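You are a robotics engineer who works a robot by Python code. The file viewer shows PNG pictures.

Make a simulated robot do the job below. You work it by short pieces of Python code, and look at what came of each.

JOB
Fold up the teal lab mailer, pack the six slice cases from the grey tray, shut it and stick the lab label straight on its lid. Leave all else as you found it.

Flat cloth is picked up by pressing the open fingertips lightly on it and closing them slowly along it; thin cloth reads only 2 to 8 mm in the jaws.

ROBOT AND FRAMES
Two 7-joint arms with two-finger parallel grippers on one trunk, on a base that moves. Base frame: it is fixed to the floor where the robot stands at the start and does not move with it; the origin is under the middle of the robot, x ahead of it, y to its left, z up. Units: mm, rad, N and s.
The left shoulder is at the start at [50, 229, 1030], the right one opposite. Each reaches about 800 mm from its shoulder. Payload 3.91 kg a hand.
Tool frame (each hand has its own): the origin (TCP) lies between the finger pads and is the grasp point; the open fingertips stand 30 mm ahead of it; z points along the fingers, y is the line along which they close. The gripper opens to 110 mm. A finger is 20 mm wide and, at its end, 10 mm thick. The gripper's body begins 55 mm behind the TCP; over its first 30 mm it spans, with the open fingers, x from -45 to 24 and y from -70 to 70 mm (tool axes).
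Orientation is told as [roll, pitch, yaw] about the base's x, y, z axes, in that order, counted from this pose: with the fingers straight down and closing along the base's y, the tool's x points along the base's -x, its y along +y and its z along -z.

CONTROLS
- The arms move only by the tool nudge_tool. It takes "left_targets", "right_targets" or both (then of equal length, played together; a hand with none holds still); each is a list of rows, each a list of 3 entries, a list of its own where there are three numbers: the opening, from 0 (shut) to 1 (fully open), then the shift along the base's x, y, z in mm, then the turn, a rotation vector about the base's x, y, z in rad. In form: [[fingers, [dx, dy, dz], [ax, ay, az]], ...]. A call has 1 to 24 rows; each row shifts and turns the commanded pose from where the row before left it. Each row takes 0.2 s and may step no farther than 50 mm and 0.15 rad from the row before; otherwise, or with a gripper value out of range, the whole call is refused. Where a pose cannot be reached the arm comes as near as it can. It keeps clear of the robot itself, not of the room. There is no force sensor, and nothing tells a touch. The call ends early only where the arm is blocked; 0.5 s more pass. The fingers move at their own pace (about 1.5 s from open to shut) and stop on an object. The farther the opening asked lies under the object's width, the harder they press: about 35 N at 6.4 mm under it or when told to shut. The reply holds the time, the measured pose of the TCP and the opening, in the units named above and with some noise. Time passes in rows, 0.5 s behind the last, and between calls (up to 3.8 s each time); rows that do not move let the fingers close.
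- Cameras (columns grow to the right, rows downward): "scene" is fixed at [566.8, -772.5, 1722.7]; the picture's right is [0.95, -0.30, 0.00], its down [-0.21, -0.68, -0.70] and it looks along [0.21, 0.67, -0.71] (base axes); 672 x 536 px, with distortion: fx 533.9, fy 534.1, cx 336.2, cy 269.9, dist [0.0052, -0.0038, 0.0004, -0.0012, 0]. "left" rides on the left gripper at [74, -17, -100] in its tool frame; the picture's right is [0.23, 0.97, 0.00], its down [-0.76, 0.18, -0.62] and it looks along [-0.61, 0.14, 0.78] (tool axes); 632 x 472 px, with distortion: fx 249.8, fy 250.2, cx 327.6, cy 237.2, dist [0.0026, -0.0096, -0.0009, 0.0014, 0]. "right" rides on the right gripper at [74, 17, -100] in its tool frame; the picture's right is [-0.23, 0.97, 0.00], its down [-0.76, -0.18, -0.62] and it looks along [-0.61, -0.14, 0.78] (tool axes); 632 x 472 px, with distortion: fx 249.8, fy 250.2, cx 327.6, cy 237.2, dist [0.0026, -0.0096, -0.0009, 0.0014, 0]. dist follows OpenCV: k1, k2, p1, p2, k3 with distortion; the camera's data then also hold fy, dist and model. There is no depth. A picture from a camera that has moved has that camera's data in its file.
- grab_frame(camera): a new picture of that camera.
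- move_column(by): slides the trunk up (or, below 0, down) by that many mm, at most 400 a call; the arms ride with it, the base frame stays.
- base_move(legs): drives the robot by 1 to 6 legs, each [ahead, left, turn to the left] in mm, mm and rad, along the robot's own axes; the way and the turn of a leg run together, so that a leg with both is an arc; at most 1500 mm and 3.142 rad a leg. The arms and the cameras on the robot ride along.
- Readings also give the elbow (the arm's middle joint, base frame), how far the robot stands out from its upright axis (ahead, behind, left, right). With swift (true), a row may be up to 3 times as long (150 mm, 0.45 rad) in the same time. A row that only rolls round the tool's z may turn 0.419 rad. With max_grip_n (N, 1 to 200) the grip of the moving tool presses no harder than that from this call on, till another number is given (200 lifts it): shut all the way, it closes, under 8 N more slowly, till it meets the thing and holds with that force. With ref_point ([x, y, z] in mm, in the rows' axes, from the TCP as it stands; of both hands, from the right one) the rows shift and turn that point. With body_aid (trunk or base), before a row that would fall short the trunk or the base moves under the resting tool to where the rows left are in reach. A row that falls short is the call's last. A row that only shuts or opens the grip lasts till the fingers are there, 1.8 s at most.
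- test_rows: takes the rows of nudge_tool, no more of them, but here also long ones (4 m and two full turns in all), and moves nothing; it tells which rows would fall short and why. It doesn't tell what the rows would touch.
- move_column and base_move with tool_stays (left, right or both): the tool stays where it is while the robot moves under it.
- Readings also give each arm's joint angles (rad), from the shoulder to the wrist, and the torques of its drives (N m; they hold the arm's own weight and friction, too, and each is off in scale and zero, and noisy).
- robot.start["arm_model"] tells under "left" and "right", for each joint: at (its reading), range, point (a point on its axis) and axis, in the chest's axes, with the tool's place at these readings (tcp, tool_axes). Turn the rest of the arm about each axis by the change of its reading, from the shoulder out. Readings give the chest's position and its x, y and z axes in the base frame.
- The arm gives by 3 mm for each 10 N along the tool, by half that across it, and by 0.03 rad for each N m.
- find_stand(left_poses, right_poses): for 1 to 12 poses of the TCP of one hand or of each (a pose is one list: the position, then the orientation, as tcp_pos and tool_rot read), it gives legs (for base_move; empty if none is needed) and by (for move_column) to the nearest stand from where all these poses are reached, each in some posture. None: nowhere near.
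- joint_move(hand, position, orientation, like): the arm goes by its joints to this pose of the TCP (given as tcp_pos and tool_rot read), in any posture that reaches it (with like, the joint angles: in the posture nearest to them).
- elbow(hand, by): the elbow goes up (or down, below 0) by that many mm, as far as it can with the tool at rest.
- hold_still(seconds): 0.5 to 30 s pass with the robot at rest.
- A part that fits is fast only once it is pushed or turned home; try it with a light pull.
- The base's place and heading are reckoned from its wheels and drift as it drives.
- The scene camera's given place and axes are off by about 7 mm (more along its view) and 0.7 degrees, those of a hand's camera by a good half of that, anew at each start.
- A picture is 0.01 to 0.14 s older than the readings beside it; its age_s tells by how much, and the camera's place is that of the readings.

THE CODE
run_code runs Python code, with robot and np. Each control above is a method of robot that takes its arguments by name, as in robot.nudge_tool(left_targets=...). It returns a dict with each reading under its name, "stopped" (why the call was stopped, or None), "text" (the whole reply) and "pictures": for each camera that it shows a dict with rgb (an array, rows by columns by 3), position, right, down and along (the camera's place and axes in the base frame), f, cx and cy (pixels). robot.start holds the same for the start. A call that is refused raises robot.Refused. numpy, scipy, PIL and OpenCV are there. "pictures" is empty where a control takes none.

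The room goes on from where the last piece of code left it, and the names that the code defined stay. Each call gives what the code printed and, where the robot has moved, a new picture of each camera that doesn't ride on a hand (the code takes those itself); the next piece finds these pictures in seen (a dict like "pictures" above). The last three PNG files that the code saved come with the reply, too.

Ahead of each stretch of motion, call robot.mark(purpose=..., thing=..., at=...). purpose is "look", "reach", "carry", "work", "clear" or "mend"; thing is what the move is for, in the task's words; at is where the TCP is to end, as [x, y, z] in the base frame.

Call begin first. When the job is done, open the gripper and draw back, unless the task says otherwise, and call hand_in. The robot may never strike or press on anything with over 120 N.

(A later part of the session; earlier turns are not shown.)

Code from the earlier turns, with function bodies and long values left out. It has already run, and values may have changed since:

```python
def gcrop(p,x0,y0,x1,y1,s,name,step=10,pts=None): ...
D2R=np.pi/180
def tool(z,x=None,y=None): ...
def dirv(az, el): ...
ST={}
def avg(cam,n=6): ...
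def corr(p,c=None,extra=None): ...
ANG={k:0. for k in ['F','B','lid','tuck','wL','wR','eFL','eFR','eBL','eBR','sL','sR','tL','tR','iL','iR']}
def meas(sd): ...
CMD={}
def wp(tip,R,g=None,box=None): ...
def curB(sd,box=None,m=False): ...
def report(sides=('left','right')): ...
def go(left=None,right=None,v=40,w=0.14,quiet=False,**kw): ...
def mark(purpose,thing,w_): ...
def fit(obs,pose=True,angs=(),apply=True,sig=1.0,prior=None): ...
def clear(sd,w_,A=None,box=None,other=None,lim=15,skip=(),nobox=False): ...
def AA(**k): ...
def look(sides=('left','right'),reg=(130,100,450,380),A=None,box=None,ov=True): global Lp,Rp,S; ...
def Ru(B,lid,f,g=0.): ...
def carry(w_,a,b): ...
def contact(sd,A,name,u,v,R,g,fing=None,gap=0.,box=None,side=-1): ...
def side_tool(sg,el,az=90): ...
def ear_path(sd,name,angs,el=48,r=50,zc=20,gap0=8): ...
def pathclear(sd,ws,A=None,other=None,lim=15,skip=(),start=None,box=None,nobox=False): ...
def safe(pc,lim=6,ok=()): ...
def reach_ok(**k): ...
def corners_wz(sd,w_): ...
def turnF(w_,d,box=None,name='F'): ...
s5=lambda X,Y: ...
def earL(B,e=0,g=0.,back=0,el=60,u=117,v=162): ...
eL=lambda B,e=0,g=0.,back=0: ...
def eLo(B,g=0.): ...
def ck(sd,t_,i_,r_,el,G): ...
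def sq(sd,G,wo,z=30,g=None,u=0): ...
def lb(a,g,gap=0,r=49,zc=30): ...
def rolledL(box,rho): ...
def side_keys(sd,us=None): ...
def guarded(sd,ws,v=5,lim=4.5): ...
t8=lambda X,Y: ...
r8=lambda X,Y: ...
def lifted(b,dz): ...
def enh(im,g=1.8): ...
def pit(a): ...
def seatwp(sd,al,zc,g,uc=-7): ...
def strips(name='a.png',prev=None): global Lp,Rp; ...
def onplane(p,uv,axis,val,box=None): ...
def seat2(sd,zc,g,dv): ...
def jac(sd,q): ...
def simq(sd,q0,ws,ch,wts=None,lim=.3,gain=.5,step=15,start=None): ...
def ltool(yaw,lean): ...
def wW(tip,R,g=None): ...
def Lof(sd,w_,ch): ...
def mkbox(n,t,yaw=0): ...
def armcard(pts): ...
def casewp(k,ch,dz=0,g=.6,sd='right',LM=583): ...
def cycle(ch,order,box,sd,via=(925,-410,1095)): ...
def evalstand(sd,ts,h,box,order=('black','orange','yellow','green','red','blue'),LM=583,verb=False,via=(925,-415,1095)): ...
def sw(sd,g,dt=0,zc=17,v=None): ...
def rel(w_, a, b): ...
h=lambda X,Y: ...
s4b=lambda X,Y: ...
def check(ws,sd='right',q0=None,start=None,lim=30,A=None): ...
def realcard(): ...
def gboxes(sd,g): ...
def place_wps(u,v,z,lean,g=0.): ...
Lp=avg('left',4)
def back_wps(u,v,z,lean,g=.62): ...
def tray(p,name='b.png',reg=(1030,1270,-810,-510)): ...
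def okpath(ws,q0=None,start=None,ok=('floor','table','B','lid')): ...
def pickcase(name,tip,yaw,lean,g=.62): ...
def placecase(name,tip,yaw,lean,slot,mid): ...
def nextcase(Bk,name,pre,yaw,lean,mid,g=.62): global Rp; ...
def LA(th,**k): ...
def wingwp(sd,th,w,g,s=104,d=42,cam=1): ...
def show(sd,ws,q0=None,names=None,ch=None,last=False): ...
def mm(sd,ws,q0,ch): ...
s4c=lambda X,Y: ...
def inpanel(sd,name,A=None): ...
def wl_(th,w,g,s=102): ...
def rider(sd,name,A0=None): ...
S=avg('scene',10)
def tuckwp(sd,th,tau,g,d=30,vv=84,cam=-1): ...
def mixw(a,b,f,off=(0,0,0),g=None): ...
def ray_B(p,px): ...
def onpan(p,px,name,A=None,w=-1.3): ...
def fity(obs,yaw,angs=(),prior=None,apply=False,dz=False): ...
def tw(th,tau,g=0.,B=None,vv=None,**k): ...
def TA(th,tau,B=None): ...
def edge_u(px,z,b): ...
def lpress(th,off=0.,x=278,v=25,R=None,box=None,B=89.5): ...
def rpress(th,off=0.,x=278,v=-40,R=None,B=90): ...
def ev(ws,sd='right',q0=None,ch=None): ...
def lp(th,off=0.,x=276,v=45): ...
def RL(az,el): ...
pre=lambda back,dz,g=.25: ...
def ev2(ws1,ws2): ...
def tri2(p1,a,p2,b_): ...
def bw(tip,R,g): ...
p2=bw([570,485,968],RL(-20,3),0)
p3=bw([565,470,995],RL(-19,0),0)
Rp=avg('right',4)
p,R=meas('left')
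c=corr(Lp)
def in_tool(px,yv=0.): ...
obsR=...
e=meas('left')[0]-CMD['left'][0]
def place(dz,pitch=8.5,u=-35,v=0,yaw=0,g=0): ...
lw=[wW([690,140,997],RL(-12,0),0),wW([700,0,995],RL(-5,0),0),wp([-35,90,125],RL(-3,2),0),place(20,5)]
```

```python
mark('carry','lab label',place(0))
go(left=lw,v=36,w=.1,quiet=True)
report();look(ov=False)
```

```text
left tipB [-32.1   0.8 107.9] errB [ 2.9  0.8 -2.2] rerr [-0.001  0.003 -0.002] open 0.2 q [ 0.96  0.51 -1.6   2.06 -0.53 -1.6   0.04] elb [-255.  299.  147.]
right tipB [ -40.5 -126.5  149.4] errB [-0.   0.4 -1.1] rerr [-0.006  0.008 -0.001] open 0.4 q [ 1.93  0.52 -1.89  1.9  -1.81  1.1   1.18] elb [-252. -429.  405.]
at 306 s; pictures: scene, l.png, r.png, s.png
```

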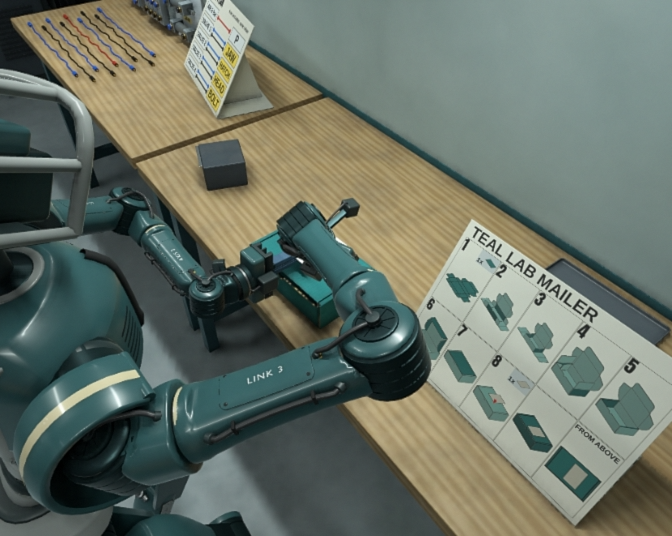

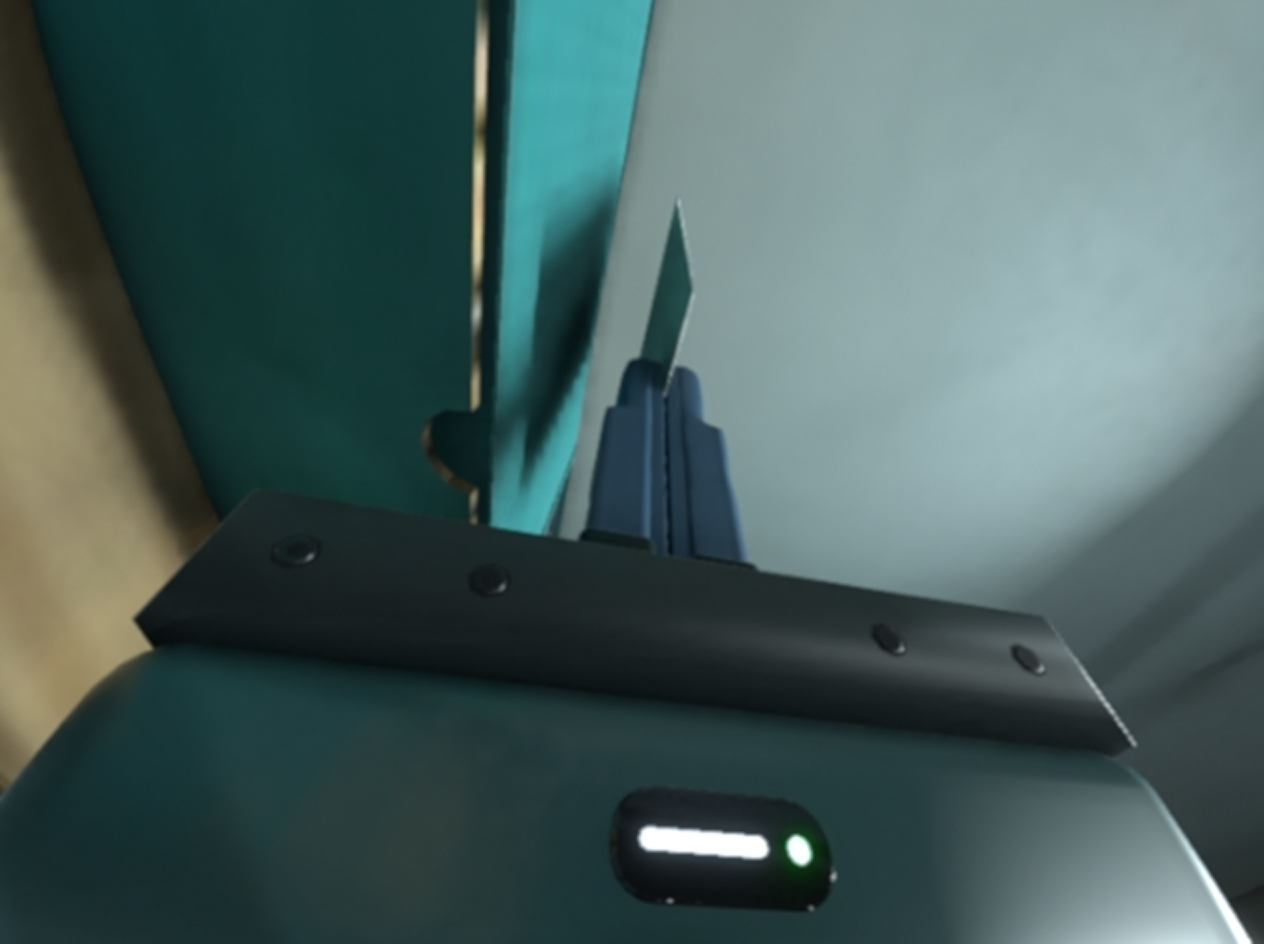

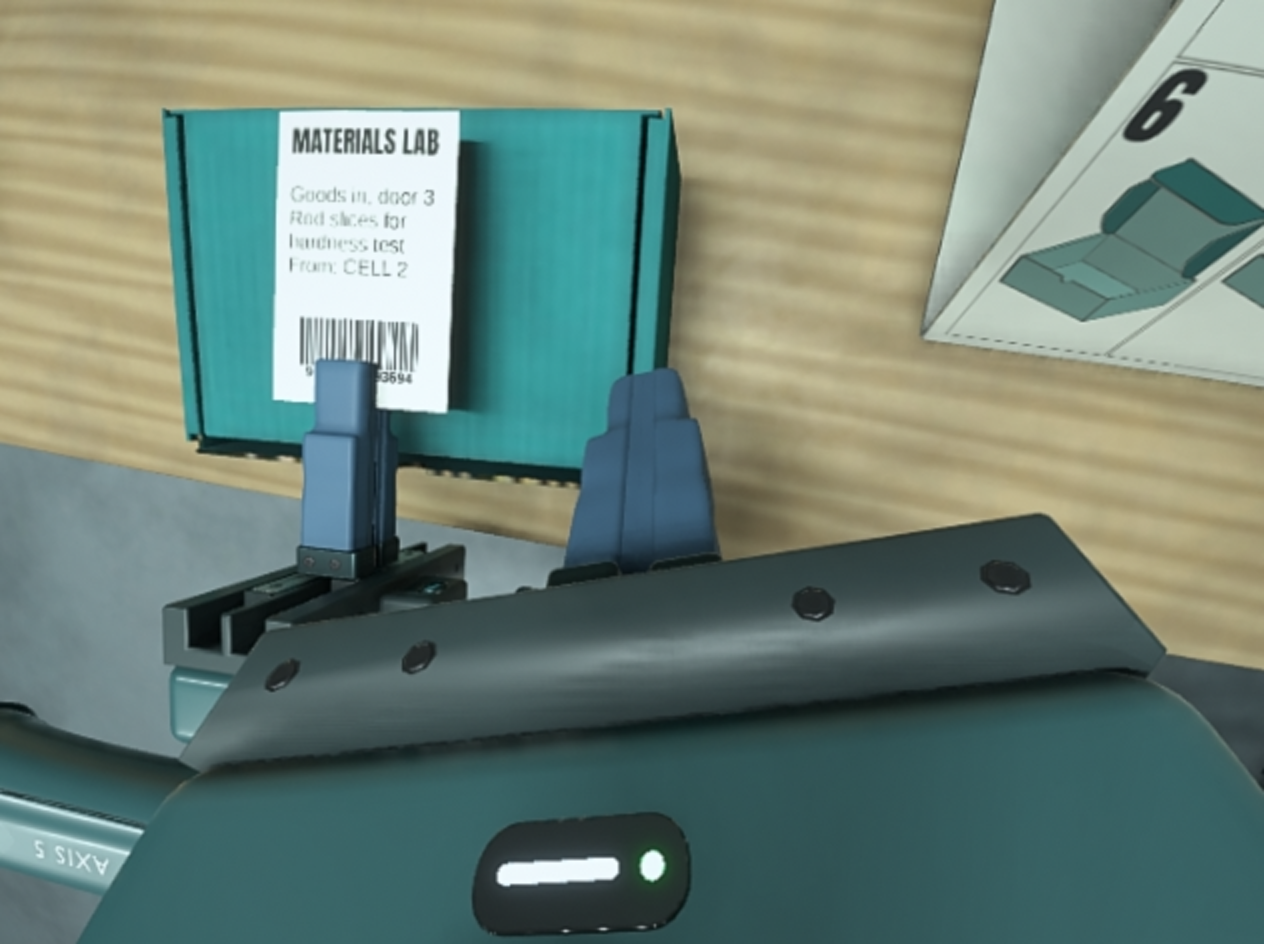

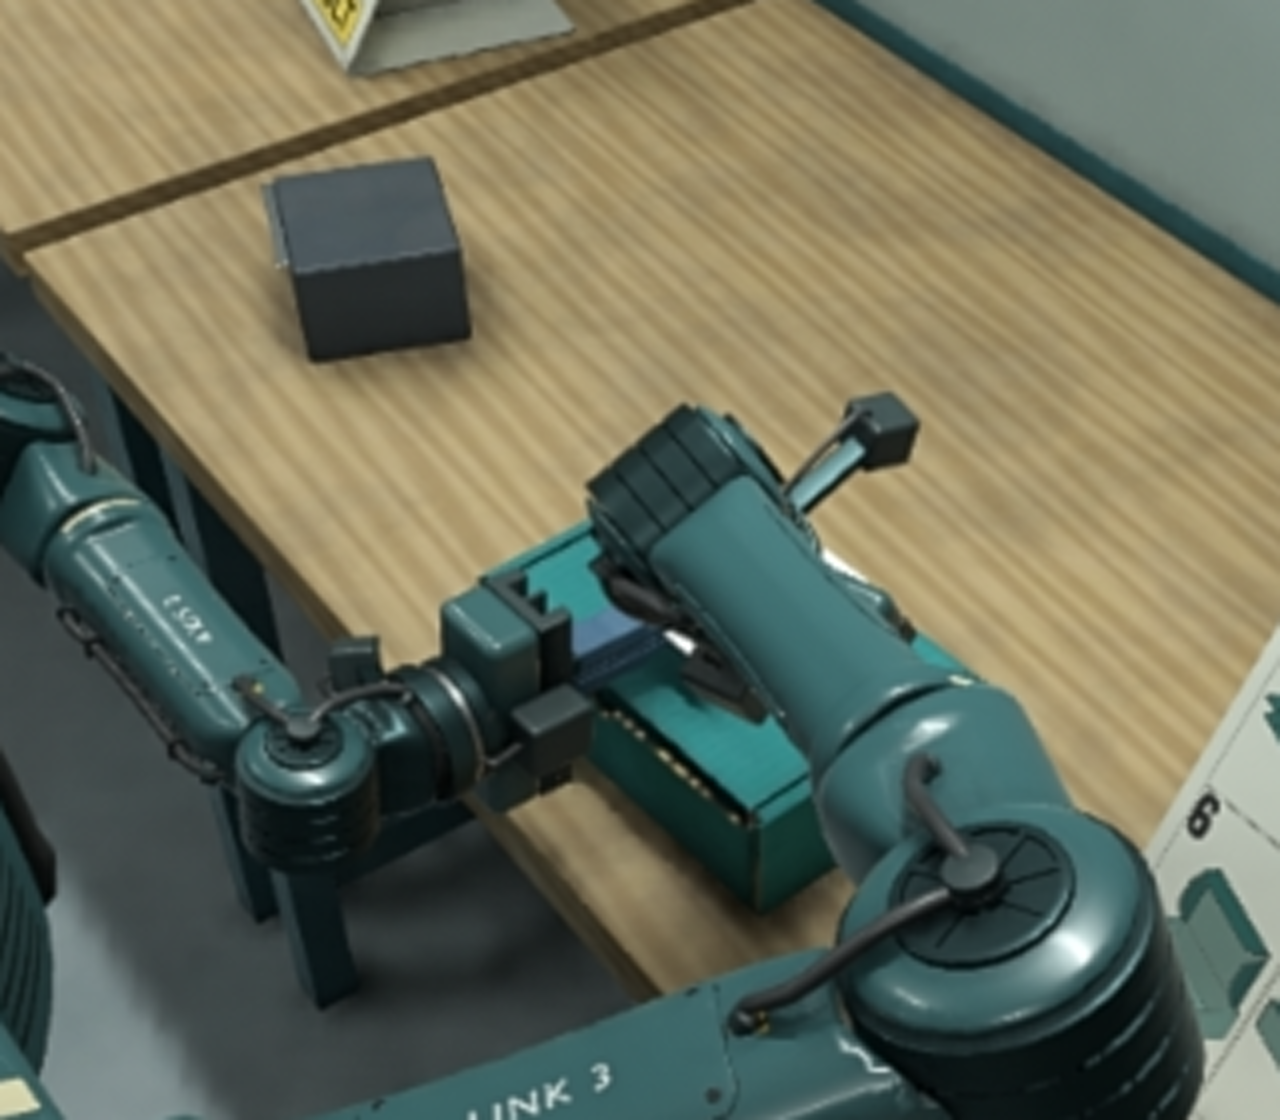

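```python
obsR=[(Rp,'sL',(77,190.7,-1.3),h(163,108)),(Rp,'sR',(77,-190.7,-1.3),h(671,108)),(Rp,'sL',(-77,190.7,-1.3),h(187,440))]
b,A=fit(obsR,apply=True)
tL,RLm=curB('left',m=True);print('left tip',tL.round(1),'axis az',np.degrees(np.arctan2(RLm[1,2],RLm[0,2])).round(2),'pitch',np.degrees(np.arcsin(-RLm[2,2])).round(2),'roll',np.degrees(np.arcsin(RLm[2,0])).round(2))
def lab(px,pic=None):
    o,d=ray_B(pic or Rp,px);n=RLm[:,1];return o+d*((tL-o)@n)/(d@n)
C=[lab(h(*q_)) for q_ in [(280,111),(459,111),(447,412),(273,400)]]
for c_ in C: print(c_.round(1),(RLm.T@(c_-tL)).round(1))
C=np.array(C);print('centre',C.mean(0).round(1))
for a_,b_ in ((0,3),(1,2)): d=C[a_]-C[b_];print('long',np.degrees(np.arctan2(d[1],d[0])).round(2),np.linalg.norm(d).round(1))
for a_,b_ in ((0,1),(3,2)): d=C[a_]-C[b_];print('short',np.degrees(np.arctan2(-d[0],d[1])).round(2),np.linalg.norm(d).round(1))
# lid edges in the left picture
for px,u in [(h(651,10),77),(h(612,230),77),(h(580,420),77),(h(514,10),-73.5),(h(497,400),-73.5)]:
    o,d=ray_B(Lp,px);X=o+d*(u-o[0])/d[0];print(X.round(1))
```

```text
res [[-1.4, 0.4], [2.0, -0.2], [-0.9, 0.1]]
box W [ 742.6 -238.1  859.3] yaw 4.64 {}
left tip [-32.    0.1 107.9] axis az 0.04 pitch 5.14 roll -0.06
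[61.5 31.7 99.5] [31.6 -0.  93.9]
[ 62.3 -41.7  99.5] [-41.8  -0.   94.7]
[-49.6 -42.  109.5] [-42.    0.  -17.7]
[-50.1  33.  109.5] [ 32.9  -0.  -18.2]
centre [  6.   -4.7 104.5]
long -0.66 112.1
long 0.16 112.4
short 0.64 73.3
short 0.43 75.0
[77.  87.9 75.8]
[77.  13.8 75.2]
[ 77.  -88.5  75.2]
[-73.5  72.8  75.1]
[-73.5  10.8  75.2]
at 306 s; pictures: none, as the robot has not moved
```

```python
for px in [h(479,410),h(477,488)]:
    o,d=ray_B(Lp,px);X=o+d*(-82.5-o[0])/d[0];print('notch',X.round(1))
for sd in ('left','right'):
    e=meas(sd)[0]-CMD[sd][0];CMD[sd][0]=CMD[sd][0]+e
RP3=tool(dirv(2,61),x=[0,0,1]);GO=.28
def pin(dz,u=57.5,g=GO,v=0): return wp([u,v,82.5+dz],RP3,g)
def place(dz,pitch=8.5,u=-35,v=2.5,g=0,back=0):
    R=RL(0,pitch);return wp(np.array([u,v,90.4+dz])-back*R[:,2],R,g)
lw=[place(10,6.5),place(4,8),place(0.5)]
Rc=tuple(CMD['right'])
rw=[wp([15,-75,150],mixw(Rc,pin(0),.5)[1],.15),wp([52,-15,125],RP3,GO),pin(9)]
show('right',rw+[pin(0),pin(-2,u=8),pin(-2,u=-35)]);show('left',lw+[place(0,back=60)])
print(pathclear('right',rw,lim=45,other=lw[0]),pathclear('right',rw,lim=45,other=lw[-1]),clear('left',lw[-1],lim=20),clear('right',pin(-2),lim=60,other=place(0,g=.06),nobox=True))
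print(reach_ok(left=lw,right=rw))
```

```text
notch [-82.5  13.5  74.7]
notch [-82.5  -6.8  74.6]
r 0 [ 1.83  0.38 -1.83  1.57 -1.63  0.98  0.64] m 0.66 err 0 card 212 elb [ 549. -647. 1242.] wrist rel [477. -64.  30.]
r 1 [ 1.8  -0.01 -1.9   1.2  -1.72  1.14  1.22] m 0.39 err 0 card 215 elb [ 561. -526. 1234.] wrist rel [494.  53.   6.]
r 2 [ 1.73 -0.08 -1.93  1.11 -1.75  1.1   1.23] m 0.32 err 0 card 257 elb [ 562. -507. 1212.] wrist rel [498.  69. -27.]
r 3 [ 1.71 -0.08 -1.93  1.11 -1.76  1.09  1.23] m 0.32 err 0 card 254 elb [ 562. -506. 1207.] wrist rel [498.  69. -36.]
r 4 [ 1.76 -0.02 -1.94  1.37 -1.83  1.13  1.44] m 0.36 err 0 card 264 elb [ 563. -525. 1222.] wrist rel [449.  67. -38.]
r 5 [ 1.79  0.01 -1.94  1.55 -1.87  1.17  1.59] m 0.4 err 0 card 284 elb [ 562. -534. 1232.] wrist rel [406.  65. -38.]
l 0 [ 0.95  0.52 -1.6   2.07 -0.52 -1.6   0.04] m 0.41 err 0 card 328 elb [ 459.   42. 1008.] wrist rel [ 294.   67. -186.]
l 1 [ 0.94  0.52 -1.6   2.06 -0.5  -1.59  0.04] m 0.41 err 0 card 327 elb [ 458.   42. 1007.] wrist rel [ 295.   67. -186.]
l 2 [ 0.94  0.52 -1.59  2.06 -0.49 -1.59  0.04] m 0.42 err 0 card 326 elb [ 458.   42. 1005.] wrist rel [ 295.   67. -188.]
l 3 [ 0.88  0.51 -1.64  2.22 -0.59 -1.76 -0.02] m 0.25 err 0 card 348 elb [447.  39. 991.] wrist rel [ 236.   65. -180.]
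{'B': (23, 'f+', '13/14'), 'lid': (12, 'f+', '13/14'), 'hand': (40, 'aux', '13/14')} {'B': (23, 'f+', '13/14'), 'lid': (12, 'f+', '13/14')} {'F': (10, 'F-'), 'lid': (6, 'F-'), 'tuck': (7, 'F-')} {'hand': (35, 'aux')}
every row is in reach
True
at 306 s; pictures: scene
```

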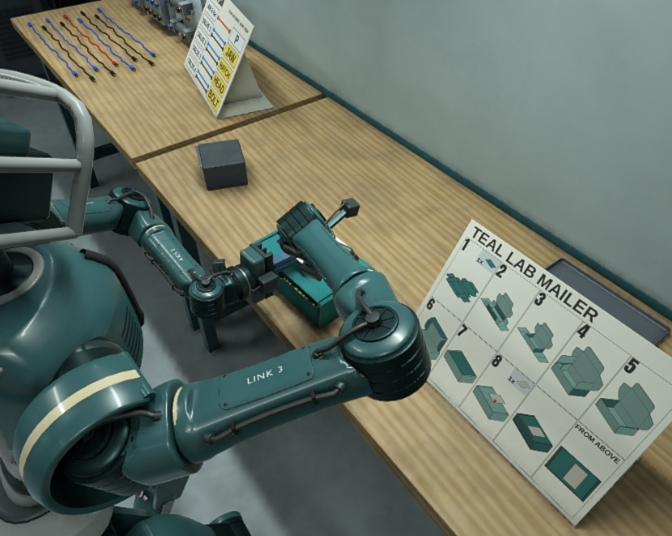

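```python
VL=3.5
lw=[place(10,6.5,v=VL),place(4,8,v=VL),place(0.8,v=VL)]
mark('carry','lab label',lw[-1])
go(left=lw,right=rw,v=24,w=.08,quiet=True)
report();look(ov=False);gcrop(Lp,250,40,420,240,5,'s.png')
```

```text
left tipB [-36.9   2.5  91.9] errB [-1.9 -1.   0.7] rerr [ 0.002 -0.001 -0.001] open 0.2 q [ 0.96  0.52 -1.61  2.07 -0.48 -1.6   0.05] elb [-258.  301.  150.]
right tipB [58.4 -1.4 96.2] errB [ 0.9 -1.2  4.8] rerr [-0.006  0.002 -0.003] open 30.9 q [ 1.73 -0.08 -1.9   1.11 -1.76  1.13  1.22] elb [-203. -253.  352.]
at 310 s; pictures: scene, l.png, r.png, s.png
```

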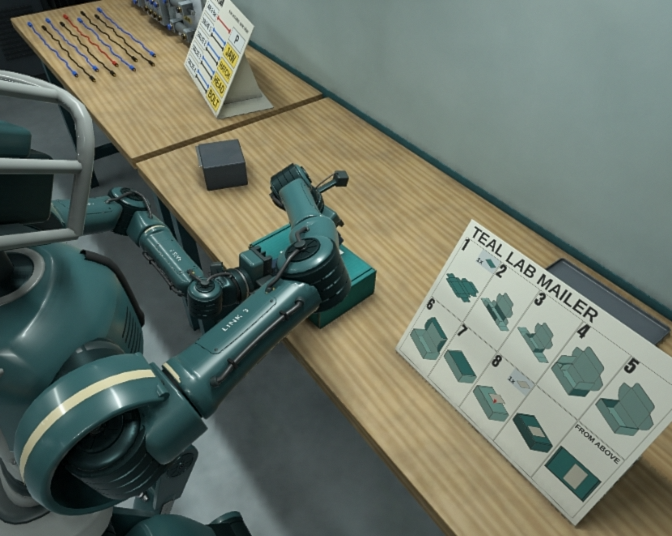

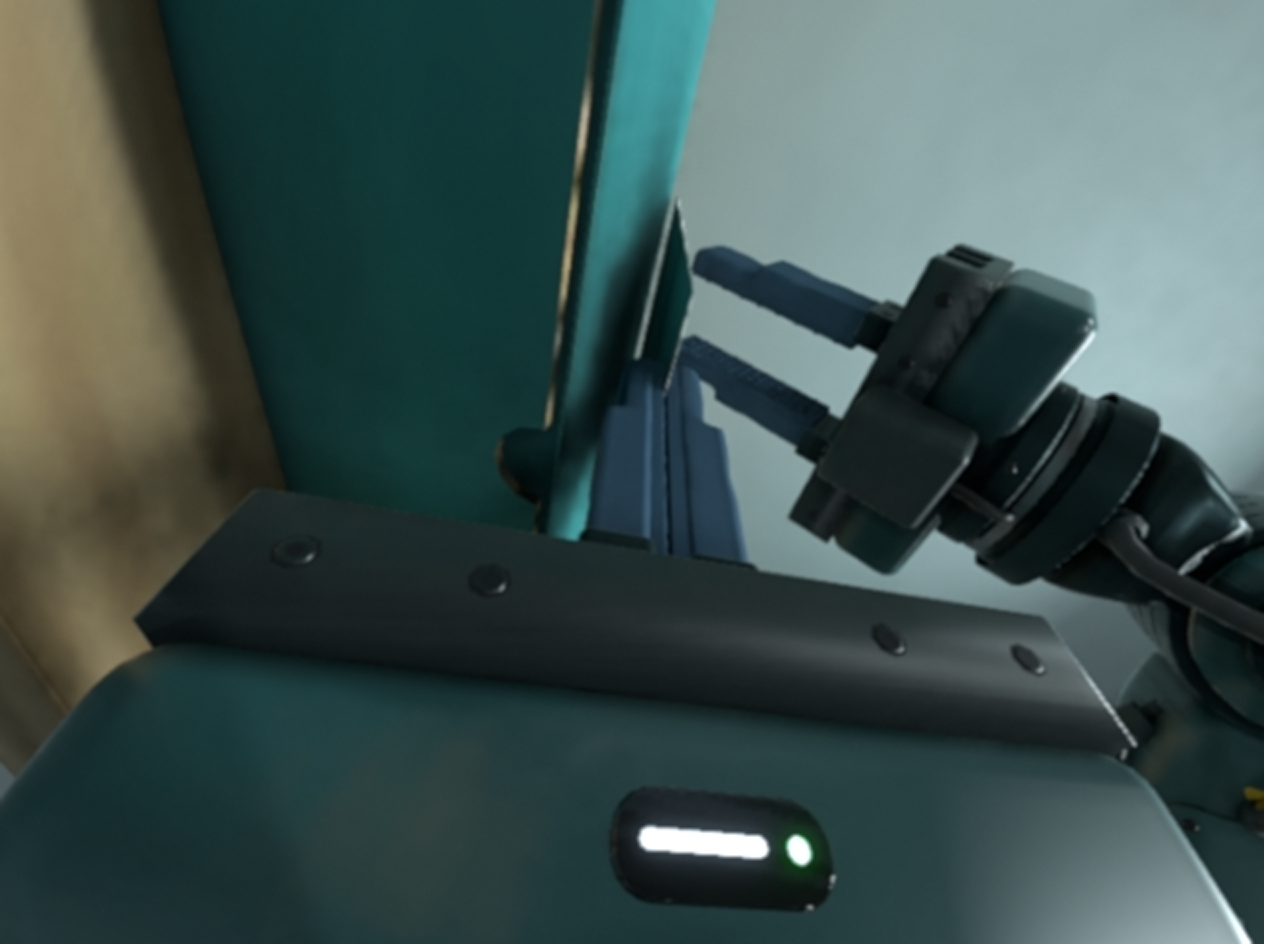

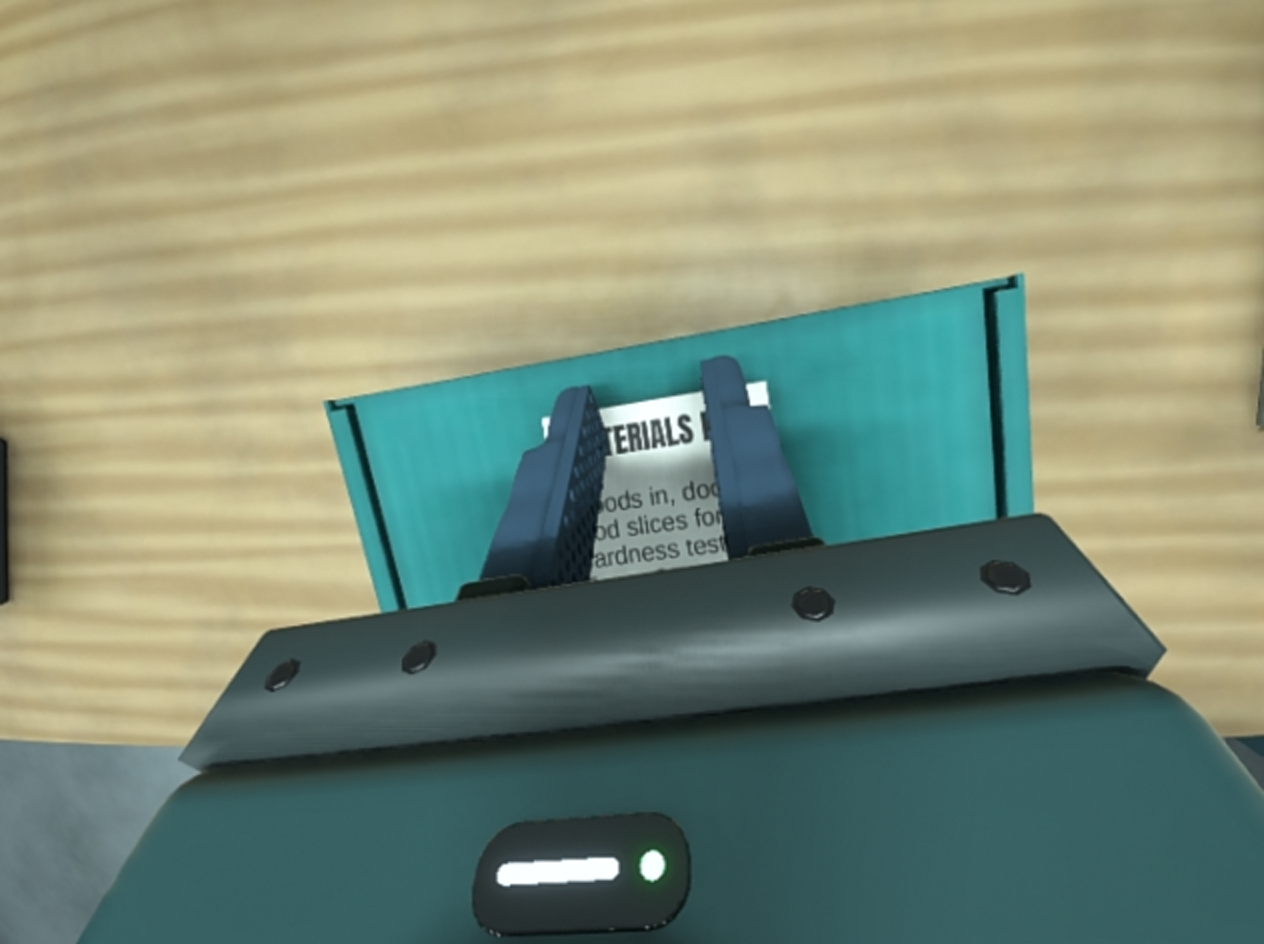

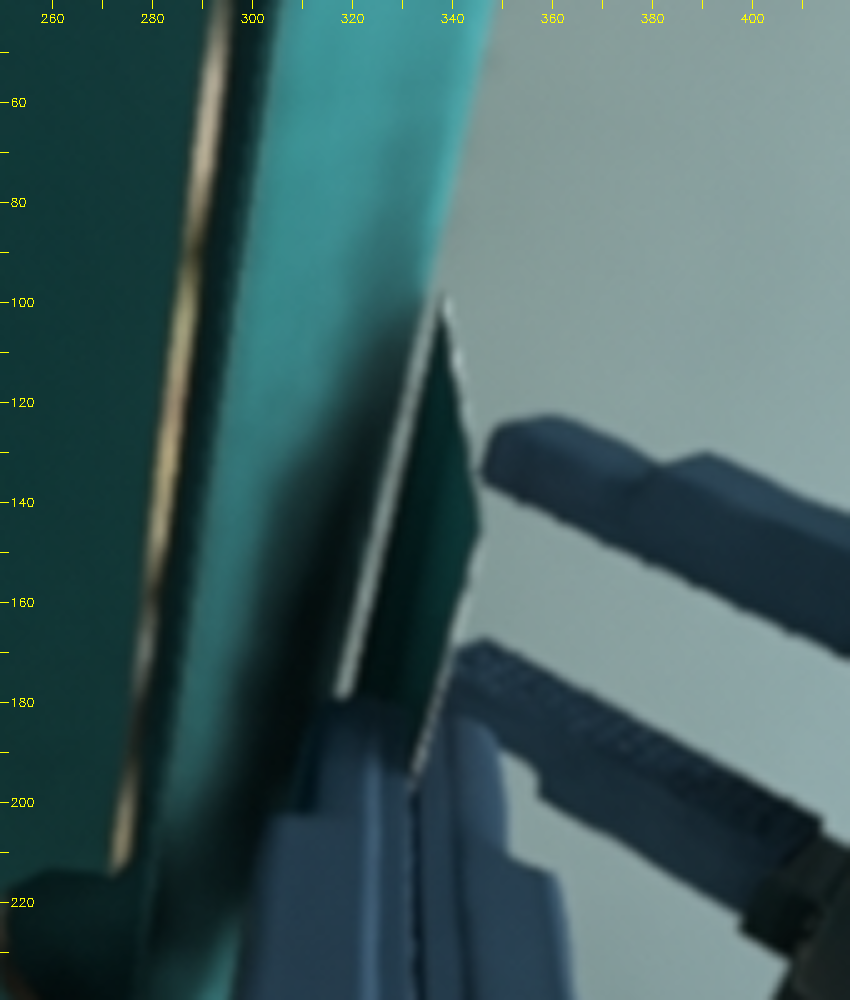

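```python
def atu(px,u,pic=None):
    o,d=ray_B(pic or Lp,px);return (o+d*(u-o[0])/d[0]).round(1)
print('lid back edge',atu((347.5,45),77),atu((335,100),77),atu((316.5,178),77))
print('label far edge',atu((338,99),57),atu((320.5,178),57))
print('right tip low edge',atu((346,135),49.7))
obsR=[(Rp,'sL',(77,190.7,-1.3),h(324,401)),(Rp,'sR',(77,-190.7,-1.3),h(1024,273))]
X=[]
for px in [h(324,401),h(1024,273)]:
    o,d=ray_B(Rp,px);X.append(o+d*(74.5-o[2])/d[2]);print('box corner',X[-1].round(1))
for px in [h(542,418),h(766,380)]:
    o,d=ray_B(Rp,px);print('label corner',(o+d*(79-o[2])/d[2]).round(1))
```

```text
lid back edge [77.  73.4 75. ] [77.  34.2 75. ] [ 77.  -41.4  74.1]
label far edge [57.  38.8 78.8] [ 57.  -30.8  79.6]
right tip low edge [49.7 16.  92.6]
box corner [ 79.4 117.2  74.5]
box corner [  79.  -118.4   74.5]
label corner [60.4 36.7 79. ]
label corner [ 60.5 -38.5  79. ]
at 310 s; pictures: none, as the robot has not moved
```

```python
for sd in ('left','right'):
    e=meas(sd)[0]-CMD[sd][0];CMD[sd][0]=CMD[sd][0]+e
lw=[place(0.6,10,u=-35.8,v=2.8)]
mark('work','lab label',pin(-2,v=-1))
go(left=lw,right=[pin(2,v=-1,u=58.5)],v=6,w=.03,quiet=True)
report();print(ST['right_joint torques'])
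look(sides=('left',),ov=False);gcrop(Lp,270,60,400,240,6,'l.png');import os;os.remove('s.png')
```

```text
left tipB [-36.5   3.3  93.2] errB [-0.7  0.6  2.2] rerr [-0.001  0.    -0.001] open 0.2 q [ 0.96  0.53 -1.6   2.08 -0.45 -1.6   0.04] elb [-260.  304.  154.]
right tipB [58.7 -0.4 83.6] errB [ 0.3  0.8 -0.8] rerr [-0.006  0.004 -0.003] open 30.9 q [ 1.7  -0.08 -1.92  1.1  -1.77  1.11  1.22] elb [-204. -251.  342.]
[13.76, 1.25, 5.69, -1.3, -0.6, -0.18, -0.05]
at 311 s; pictures: scene, l.png
```

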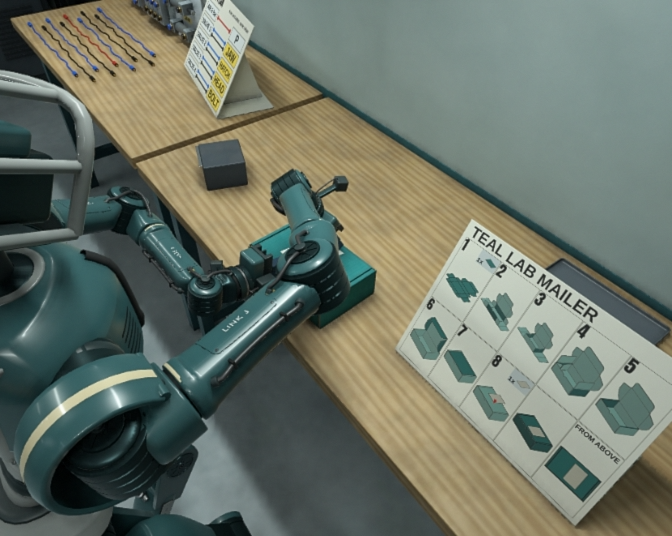

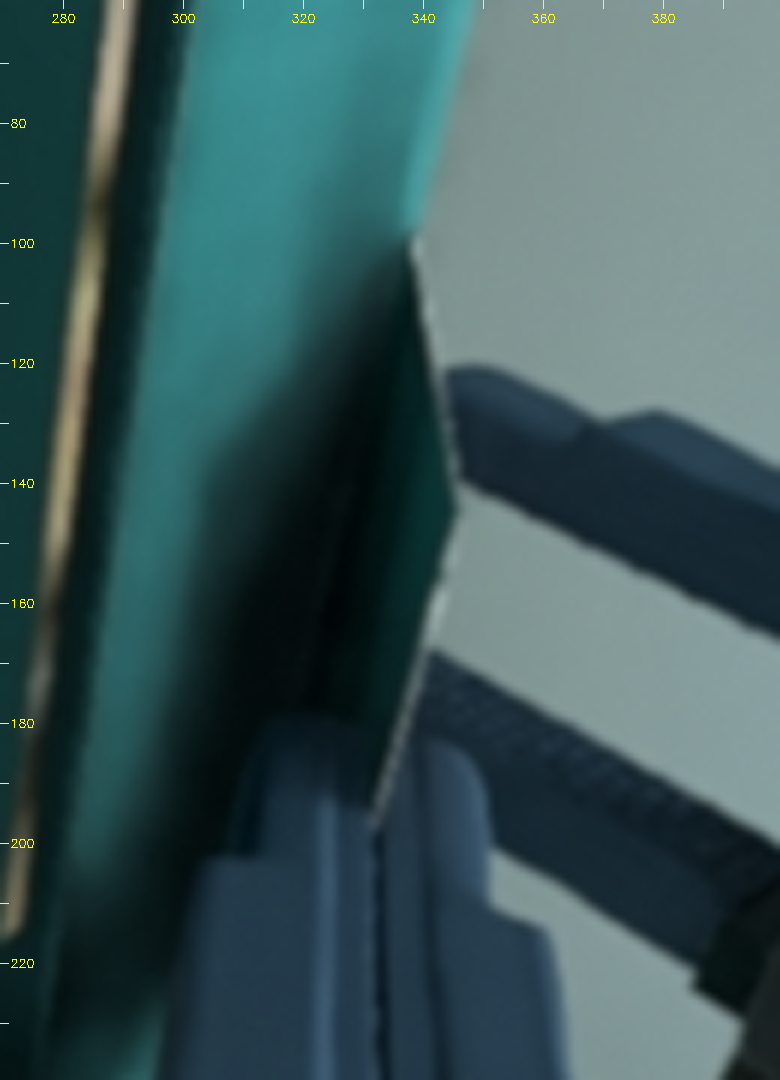

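```python
go(left=[place(-0.4,10,u=-35.8,v=2.8)],right=[pin(-2.6,v=-1,u=58.5)],v=3,w=.03,quiet=True)
report();print(ST['right_joint torques'],ST['left_joint torques'])
look(ov=False);gcrop(Lp,270,60,400,240,6,'l.png');os.remove('s.png')
```

```text
left tipB [-35.8   3.6  91.7] errB [0.  0.8 1.6] rerr [-0.001 -0.005  0.001] open 0.2 q [ 0.96  0.52 -1.6   2.06 -0.46 -1.6   0.05] elb [-260.  303.  152.]
right tipB [57.9 -0.5 81.4] errB [-0.7  0.7  1.5] rerr [-0.005 -0.003 -0.004] open 30.6 q [ 1.7  -0.09 -1.94  1.1  -1.77  1.09  1.23] elb [-201. -250.  345.]
[11.36, 0.89, 4.68, 0.0, 0.07, -0.08, 0.02] [13.2, -1.38, 3.42, 2.47, -0.73, 0.2, -0.03]
at 312 s; pictures: scene, r.png, l.png
```

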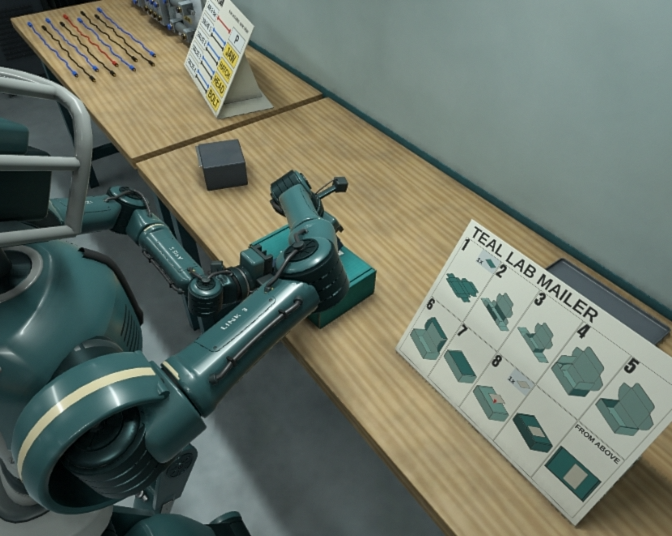

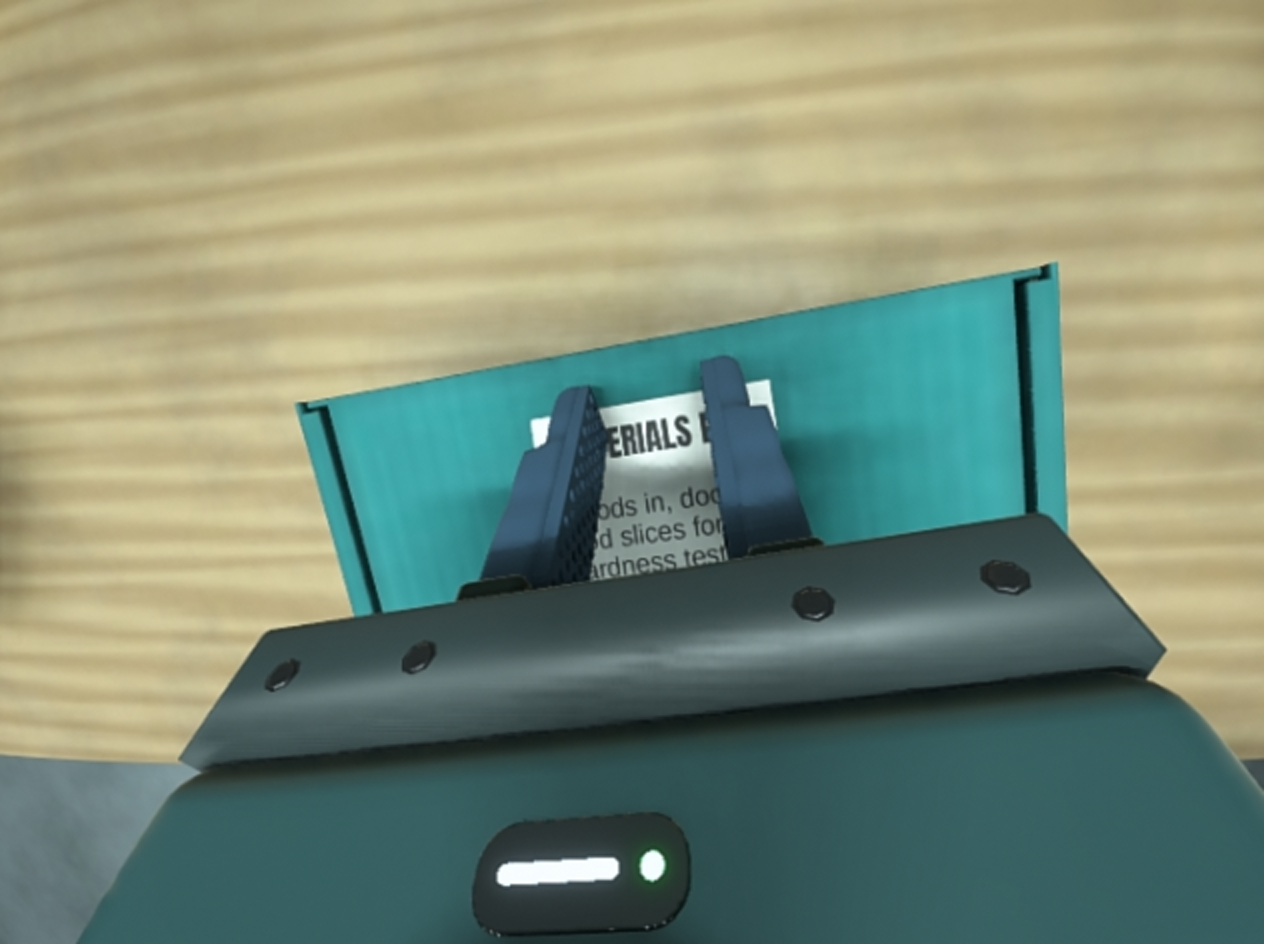

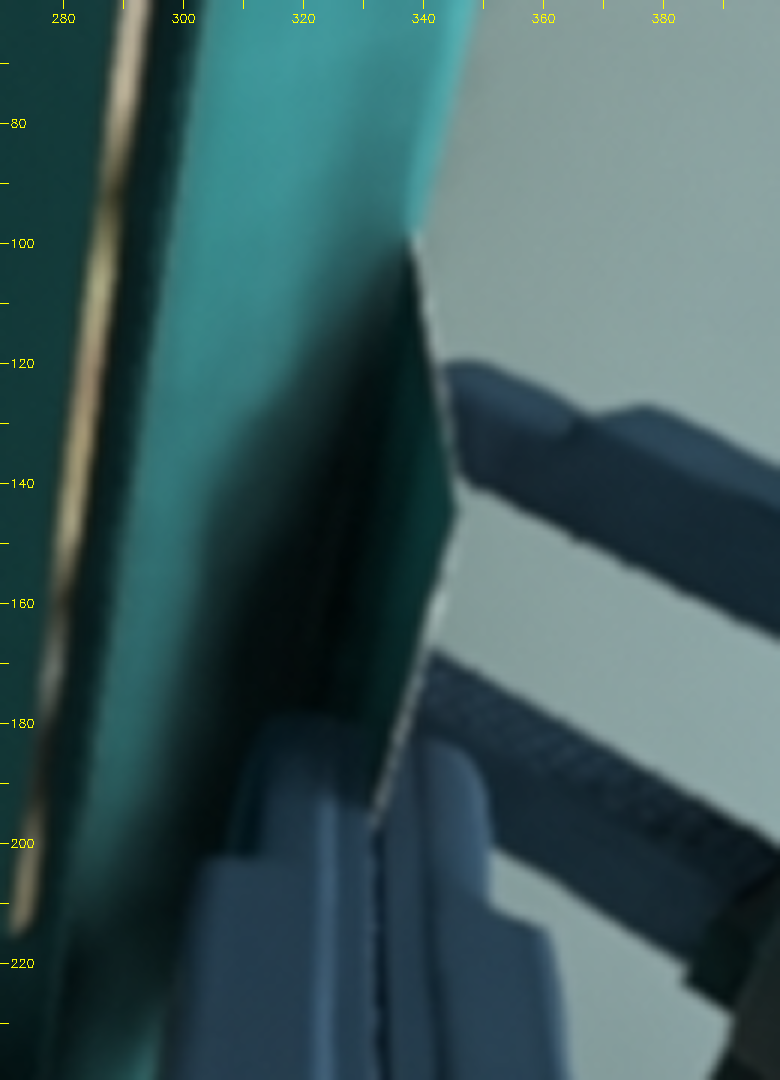

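```python
t0,R0=curB('left')
w1=wp(t0,R0,.055);w2=wp(t0-24*R0[:,2],R0,.055);w3=wp(t0-60*R0[:,2],R0,.055)
mark('clear','lab label',w3)
go(left=[w1],quiet=True);print(ST['left_opening'])
go(left=[w2],v=7,quiet=True)
report();print(ST['right_joint torques'])
look(ov=False);gcrop(Lp,250,40,400,260,5,'l.png');os.remove('s.png')
```

```text
6.0
left tipB [-61.6   4.3  94.5] errB [-2.2  1.4  0.2] rerr [ 0.001 -0.005  0.003] open 5.9 q [ 0.93  0.52 -1.62  2.14 -0.49 -1.66  0.02] elb [-262.  305.  147.]
right tipB [57.2 -1.  80.9] errB [-1.3  0.2  1.1] rerr [-0.006  0.002 -0.005] open 30.6 q [ 1.7  -0.09 -1.94  1.1  -1.77  1.09  1.23] elb [-201. -250.  347.]
[12.11, 1.08, 4.85, -0.97, -0.4, -0.11, -0.06]
at 314 s; pictures: scene, r.png, l.png
```

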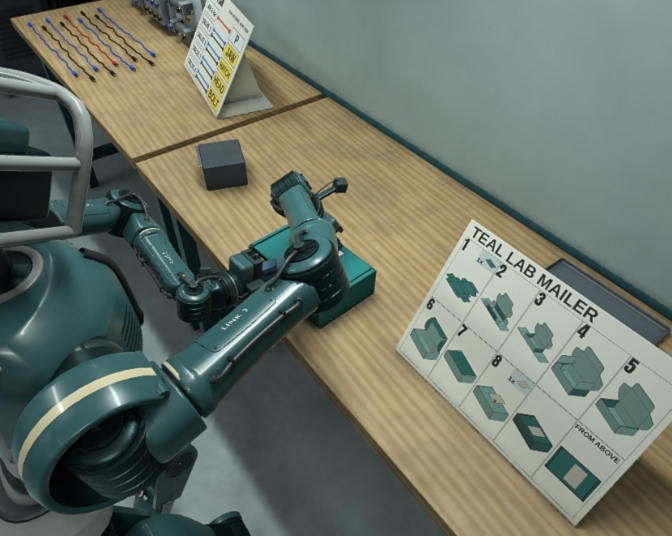

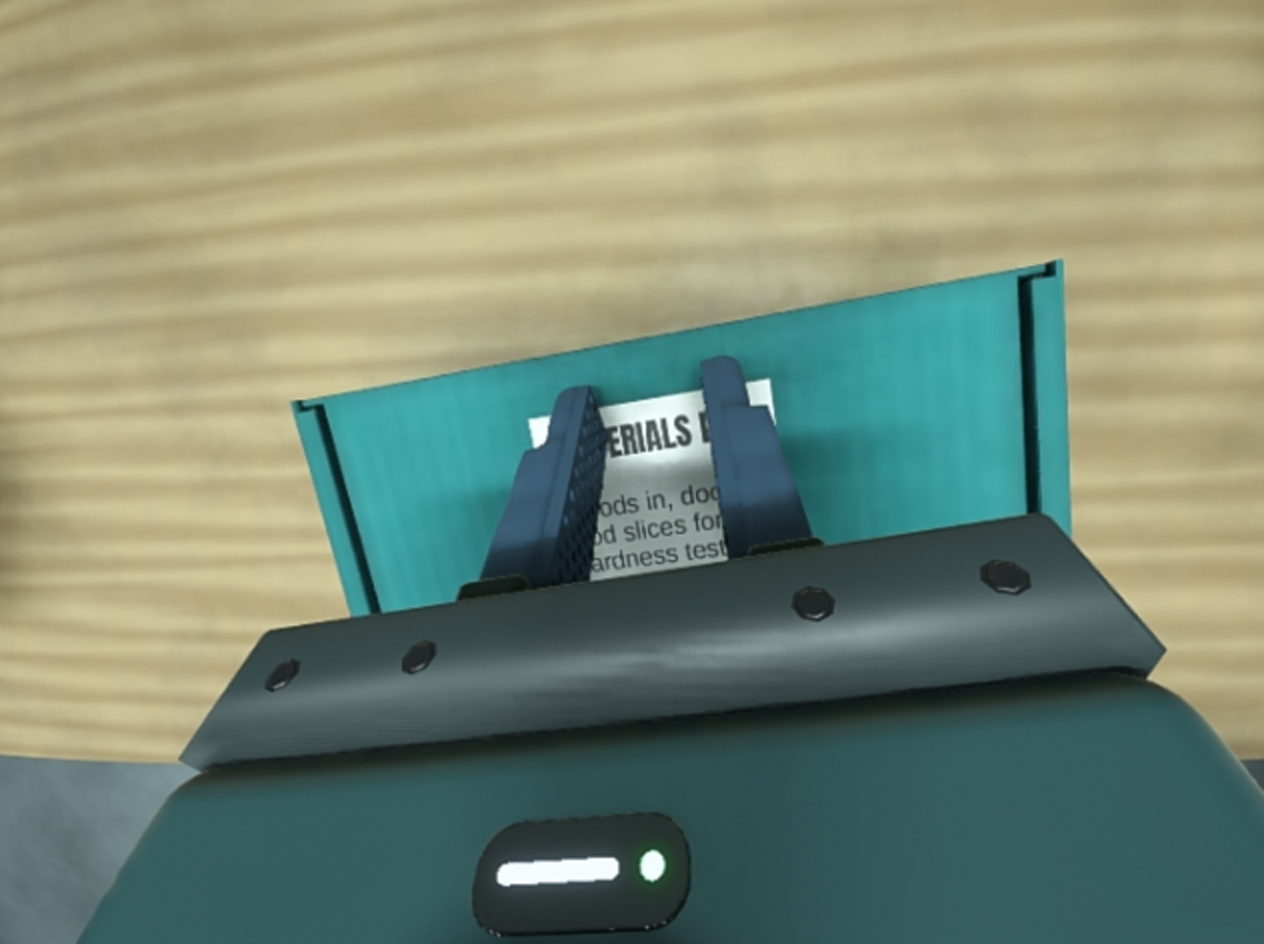

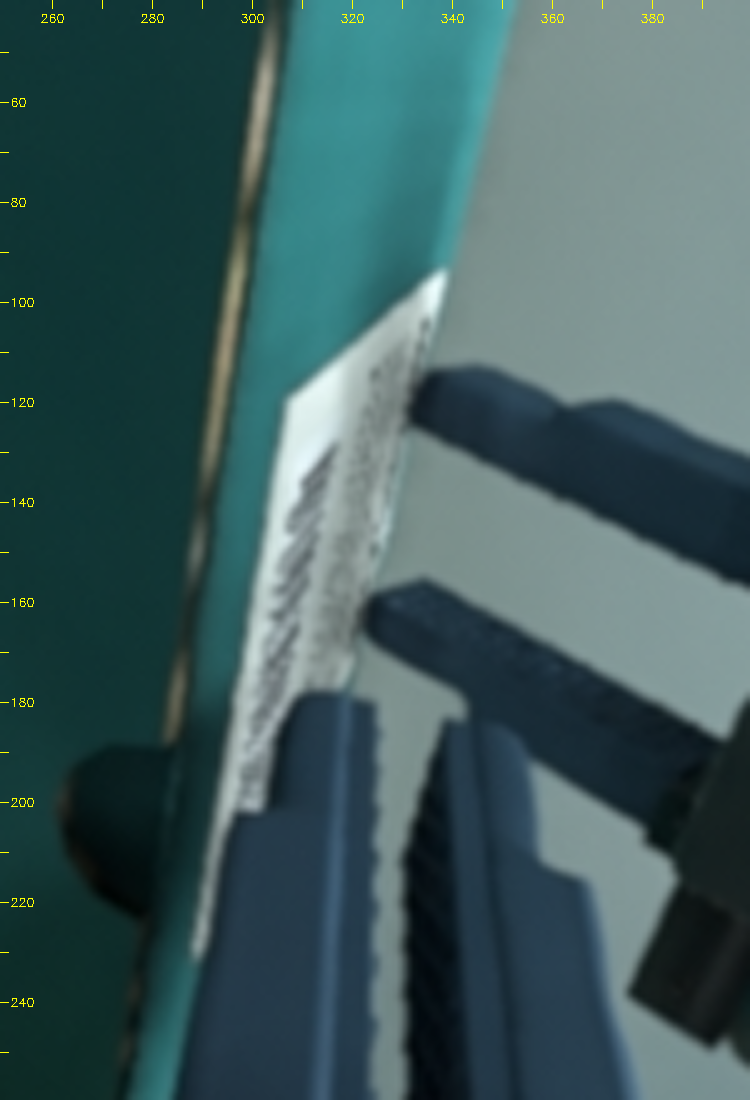

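```python
lw=[wp([-95,25,112],RL(-3,9),.15),wp([-100,130,150],RL(-22,6),.5),wp([-85,235,170],RL(-42,5),.6)]
show('left',lw);pc=pathclear('left',lw,lim=40,other=tuple(CMD['right']));print(pc)
print(reach_ok(left=lw))
```

```text
l 0 [ 0.91  0.64 -1.64  2.32 -0.55 -1.67 -0.01] m 0.2 err 0 card 371 elb [ 435.   73. 1012.] wrist rel [ 236.   99. -167.]
l 1 [ 1.02  1.39 -1.67  2.47 -0.71 -0.83  0.31] m 0.03 err 0 card 417 elb [ 288.  198. 1131.] wrist rel [ 238.  275. -140.]
l 2 [ 1.03  1.7  -1.52  2.08 -2.42 -0.45  2.16] m 0.08 err 0 card 548 elb [ 209.  204. 1183.] wrist rel [ 286.  447. -124.]
{'F': (10, 'f-', '0/21'), 'lid': (6, 'f-', '0/21'), 'tuck': (6, 'f-', '0/21'), 'eFL': (35, 'f-', '9/21'), 'tL': (38, 'f-', '9/21'), 'iL': (39, 'f-', '9/21'), 'sL': (38, 'f-', '9/21')}
every row is in reach
True
at 314 s; pictures: scene
```

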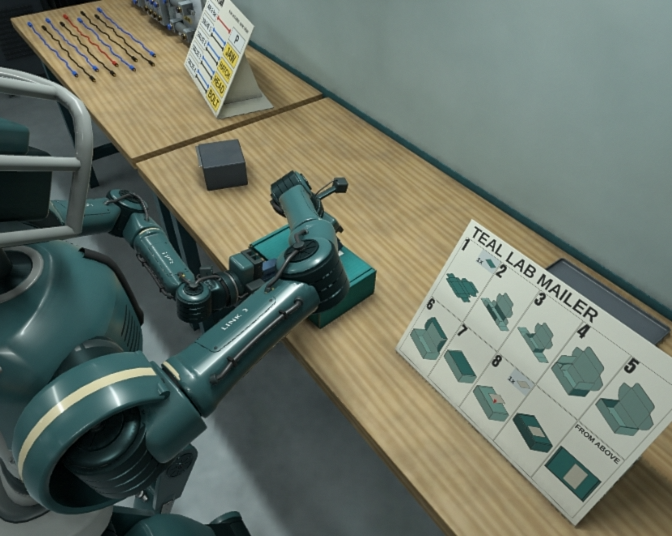

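```python
lw=[wp([-74,35,104],RL(-3,9),.08),wp([-68,135,132],RL(-20,6),.35),wp([-70,240,160],RL(-40,5),.6)]
show('left',lw);pc=pathclear('left',lw,lim=40,other=tuple(CMD['right']));print(pc)
assert min(v[0] for v in pc.values())>=5 and pc.get('hand',(99,))[0]>20
mark('clear','lab label',lw[-1])
go(left=lw,v=32,w=.11,quiet=True)
mark('work','lab label',pin(-7))
go(right=[pin(-7.5,v=-1,u=58.5)],v=3,quiet=True)
report();print(ST['right_joint torques'])
look(ov=False)
```

```text
l 0 [ 0.93  0.69 -1.64  2.26 -0.52 -1.59  0.04] m 0.25 err 0 card 386 elb [ 432.   84. 1021.] wrist rel [ 256.  110. -175.]
l 1 [ 1.02  1.31 -1.66  2.35 -0.71 -0.84  0.34] m 0.15 err 0 card 405 elb [ 310.  192. 1119.] wrist rel [ 267.  274. -158.]
l 2 [ 1.04  1.65 -1.54  2.03 -2.34 -0.43  2.08] m 0.19 err 0 card 529 elb [ 220.  205. 1176.] wrist rel [ 296.  446. -134.]
{'F': (7, 'f-', '3/19'), 'lid': (5, 'f-', '3/19'), 'tuck': (5, 'f-', '3/19'), 'wL': (21, 'f-', '6/19'), 'eFL': (23, 'f-', '7/19'), 'sL': (22, 'f-', '7/19'), 'tL': (20, 'f-', '7/19'), 'iL': (20, 'f-', '7/19')}
left tipB [-72.6 240.7 162.2] errB [-2.6  0.8  2.2] rerr [-0.002 -0.    -0.004] open 65.8 q [ 0.96  1.66 -1.46  2.04 -2.34 -0.44  2.09] elb [-485.  486.  319.]
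right tipB [58.3 -0.9 78.7] errB [-0.3  0.2  3.7] rerr [-0.002 -0.004 -0.005] open 31.0 q [ 1.7  -0.09 -1.93  1.1  -1.78  1.09  1.24] elb [-201. -252.  342.]
[9.11, 0.68, 2.94, 0.01, 0.28, 0.11, 0.01]
at 317 s; pictures: scene, l.png, r.png, s.png
```

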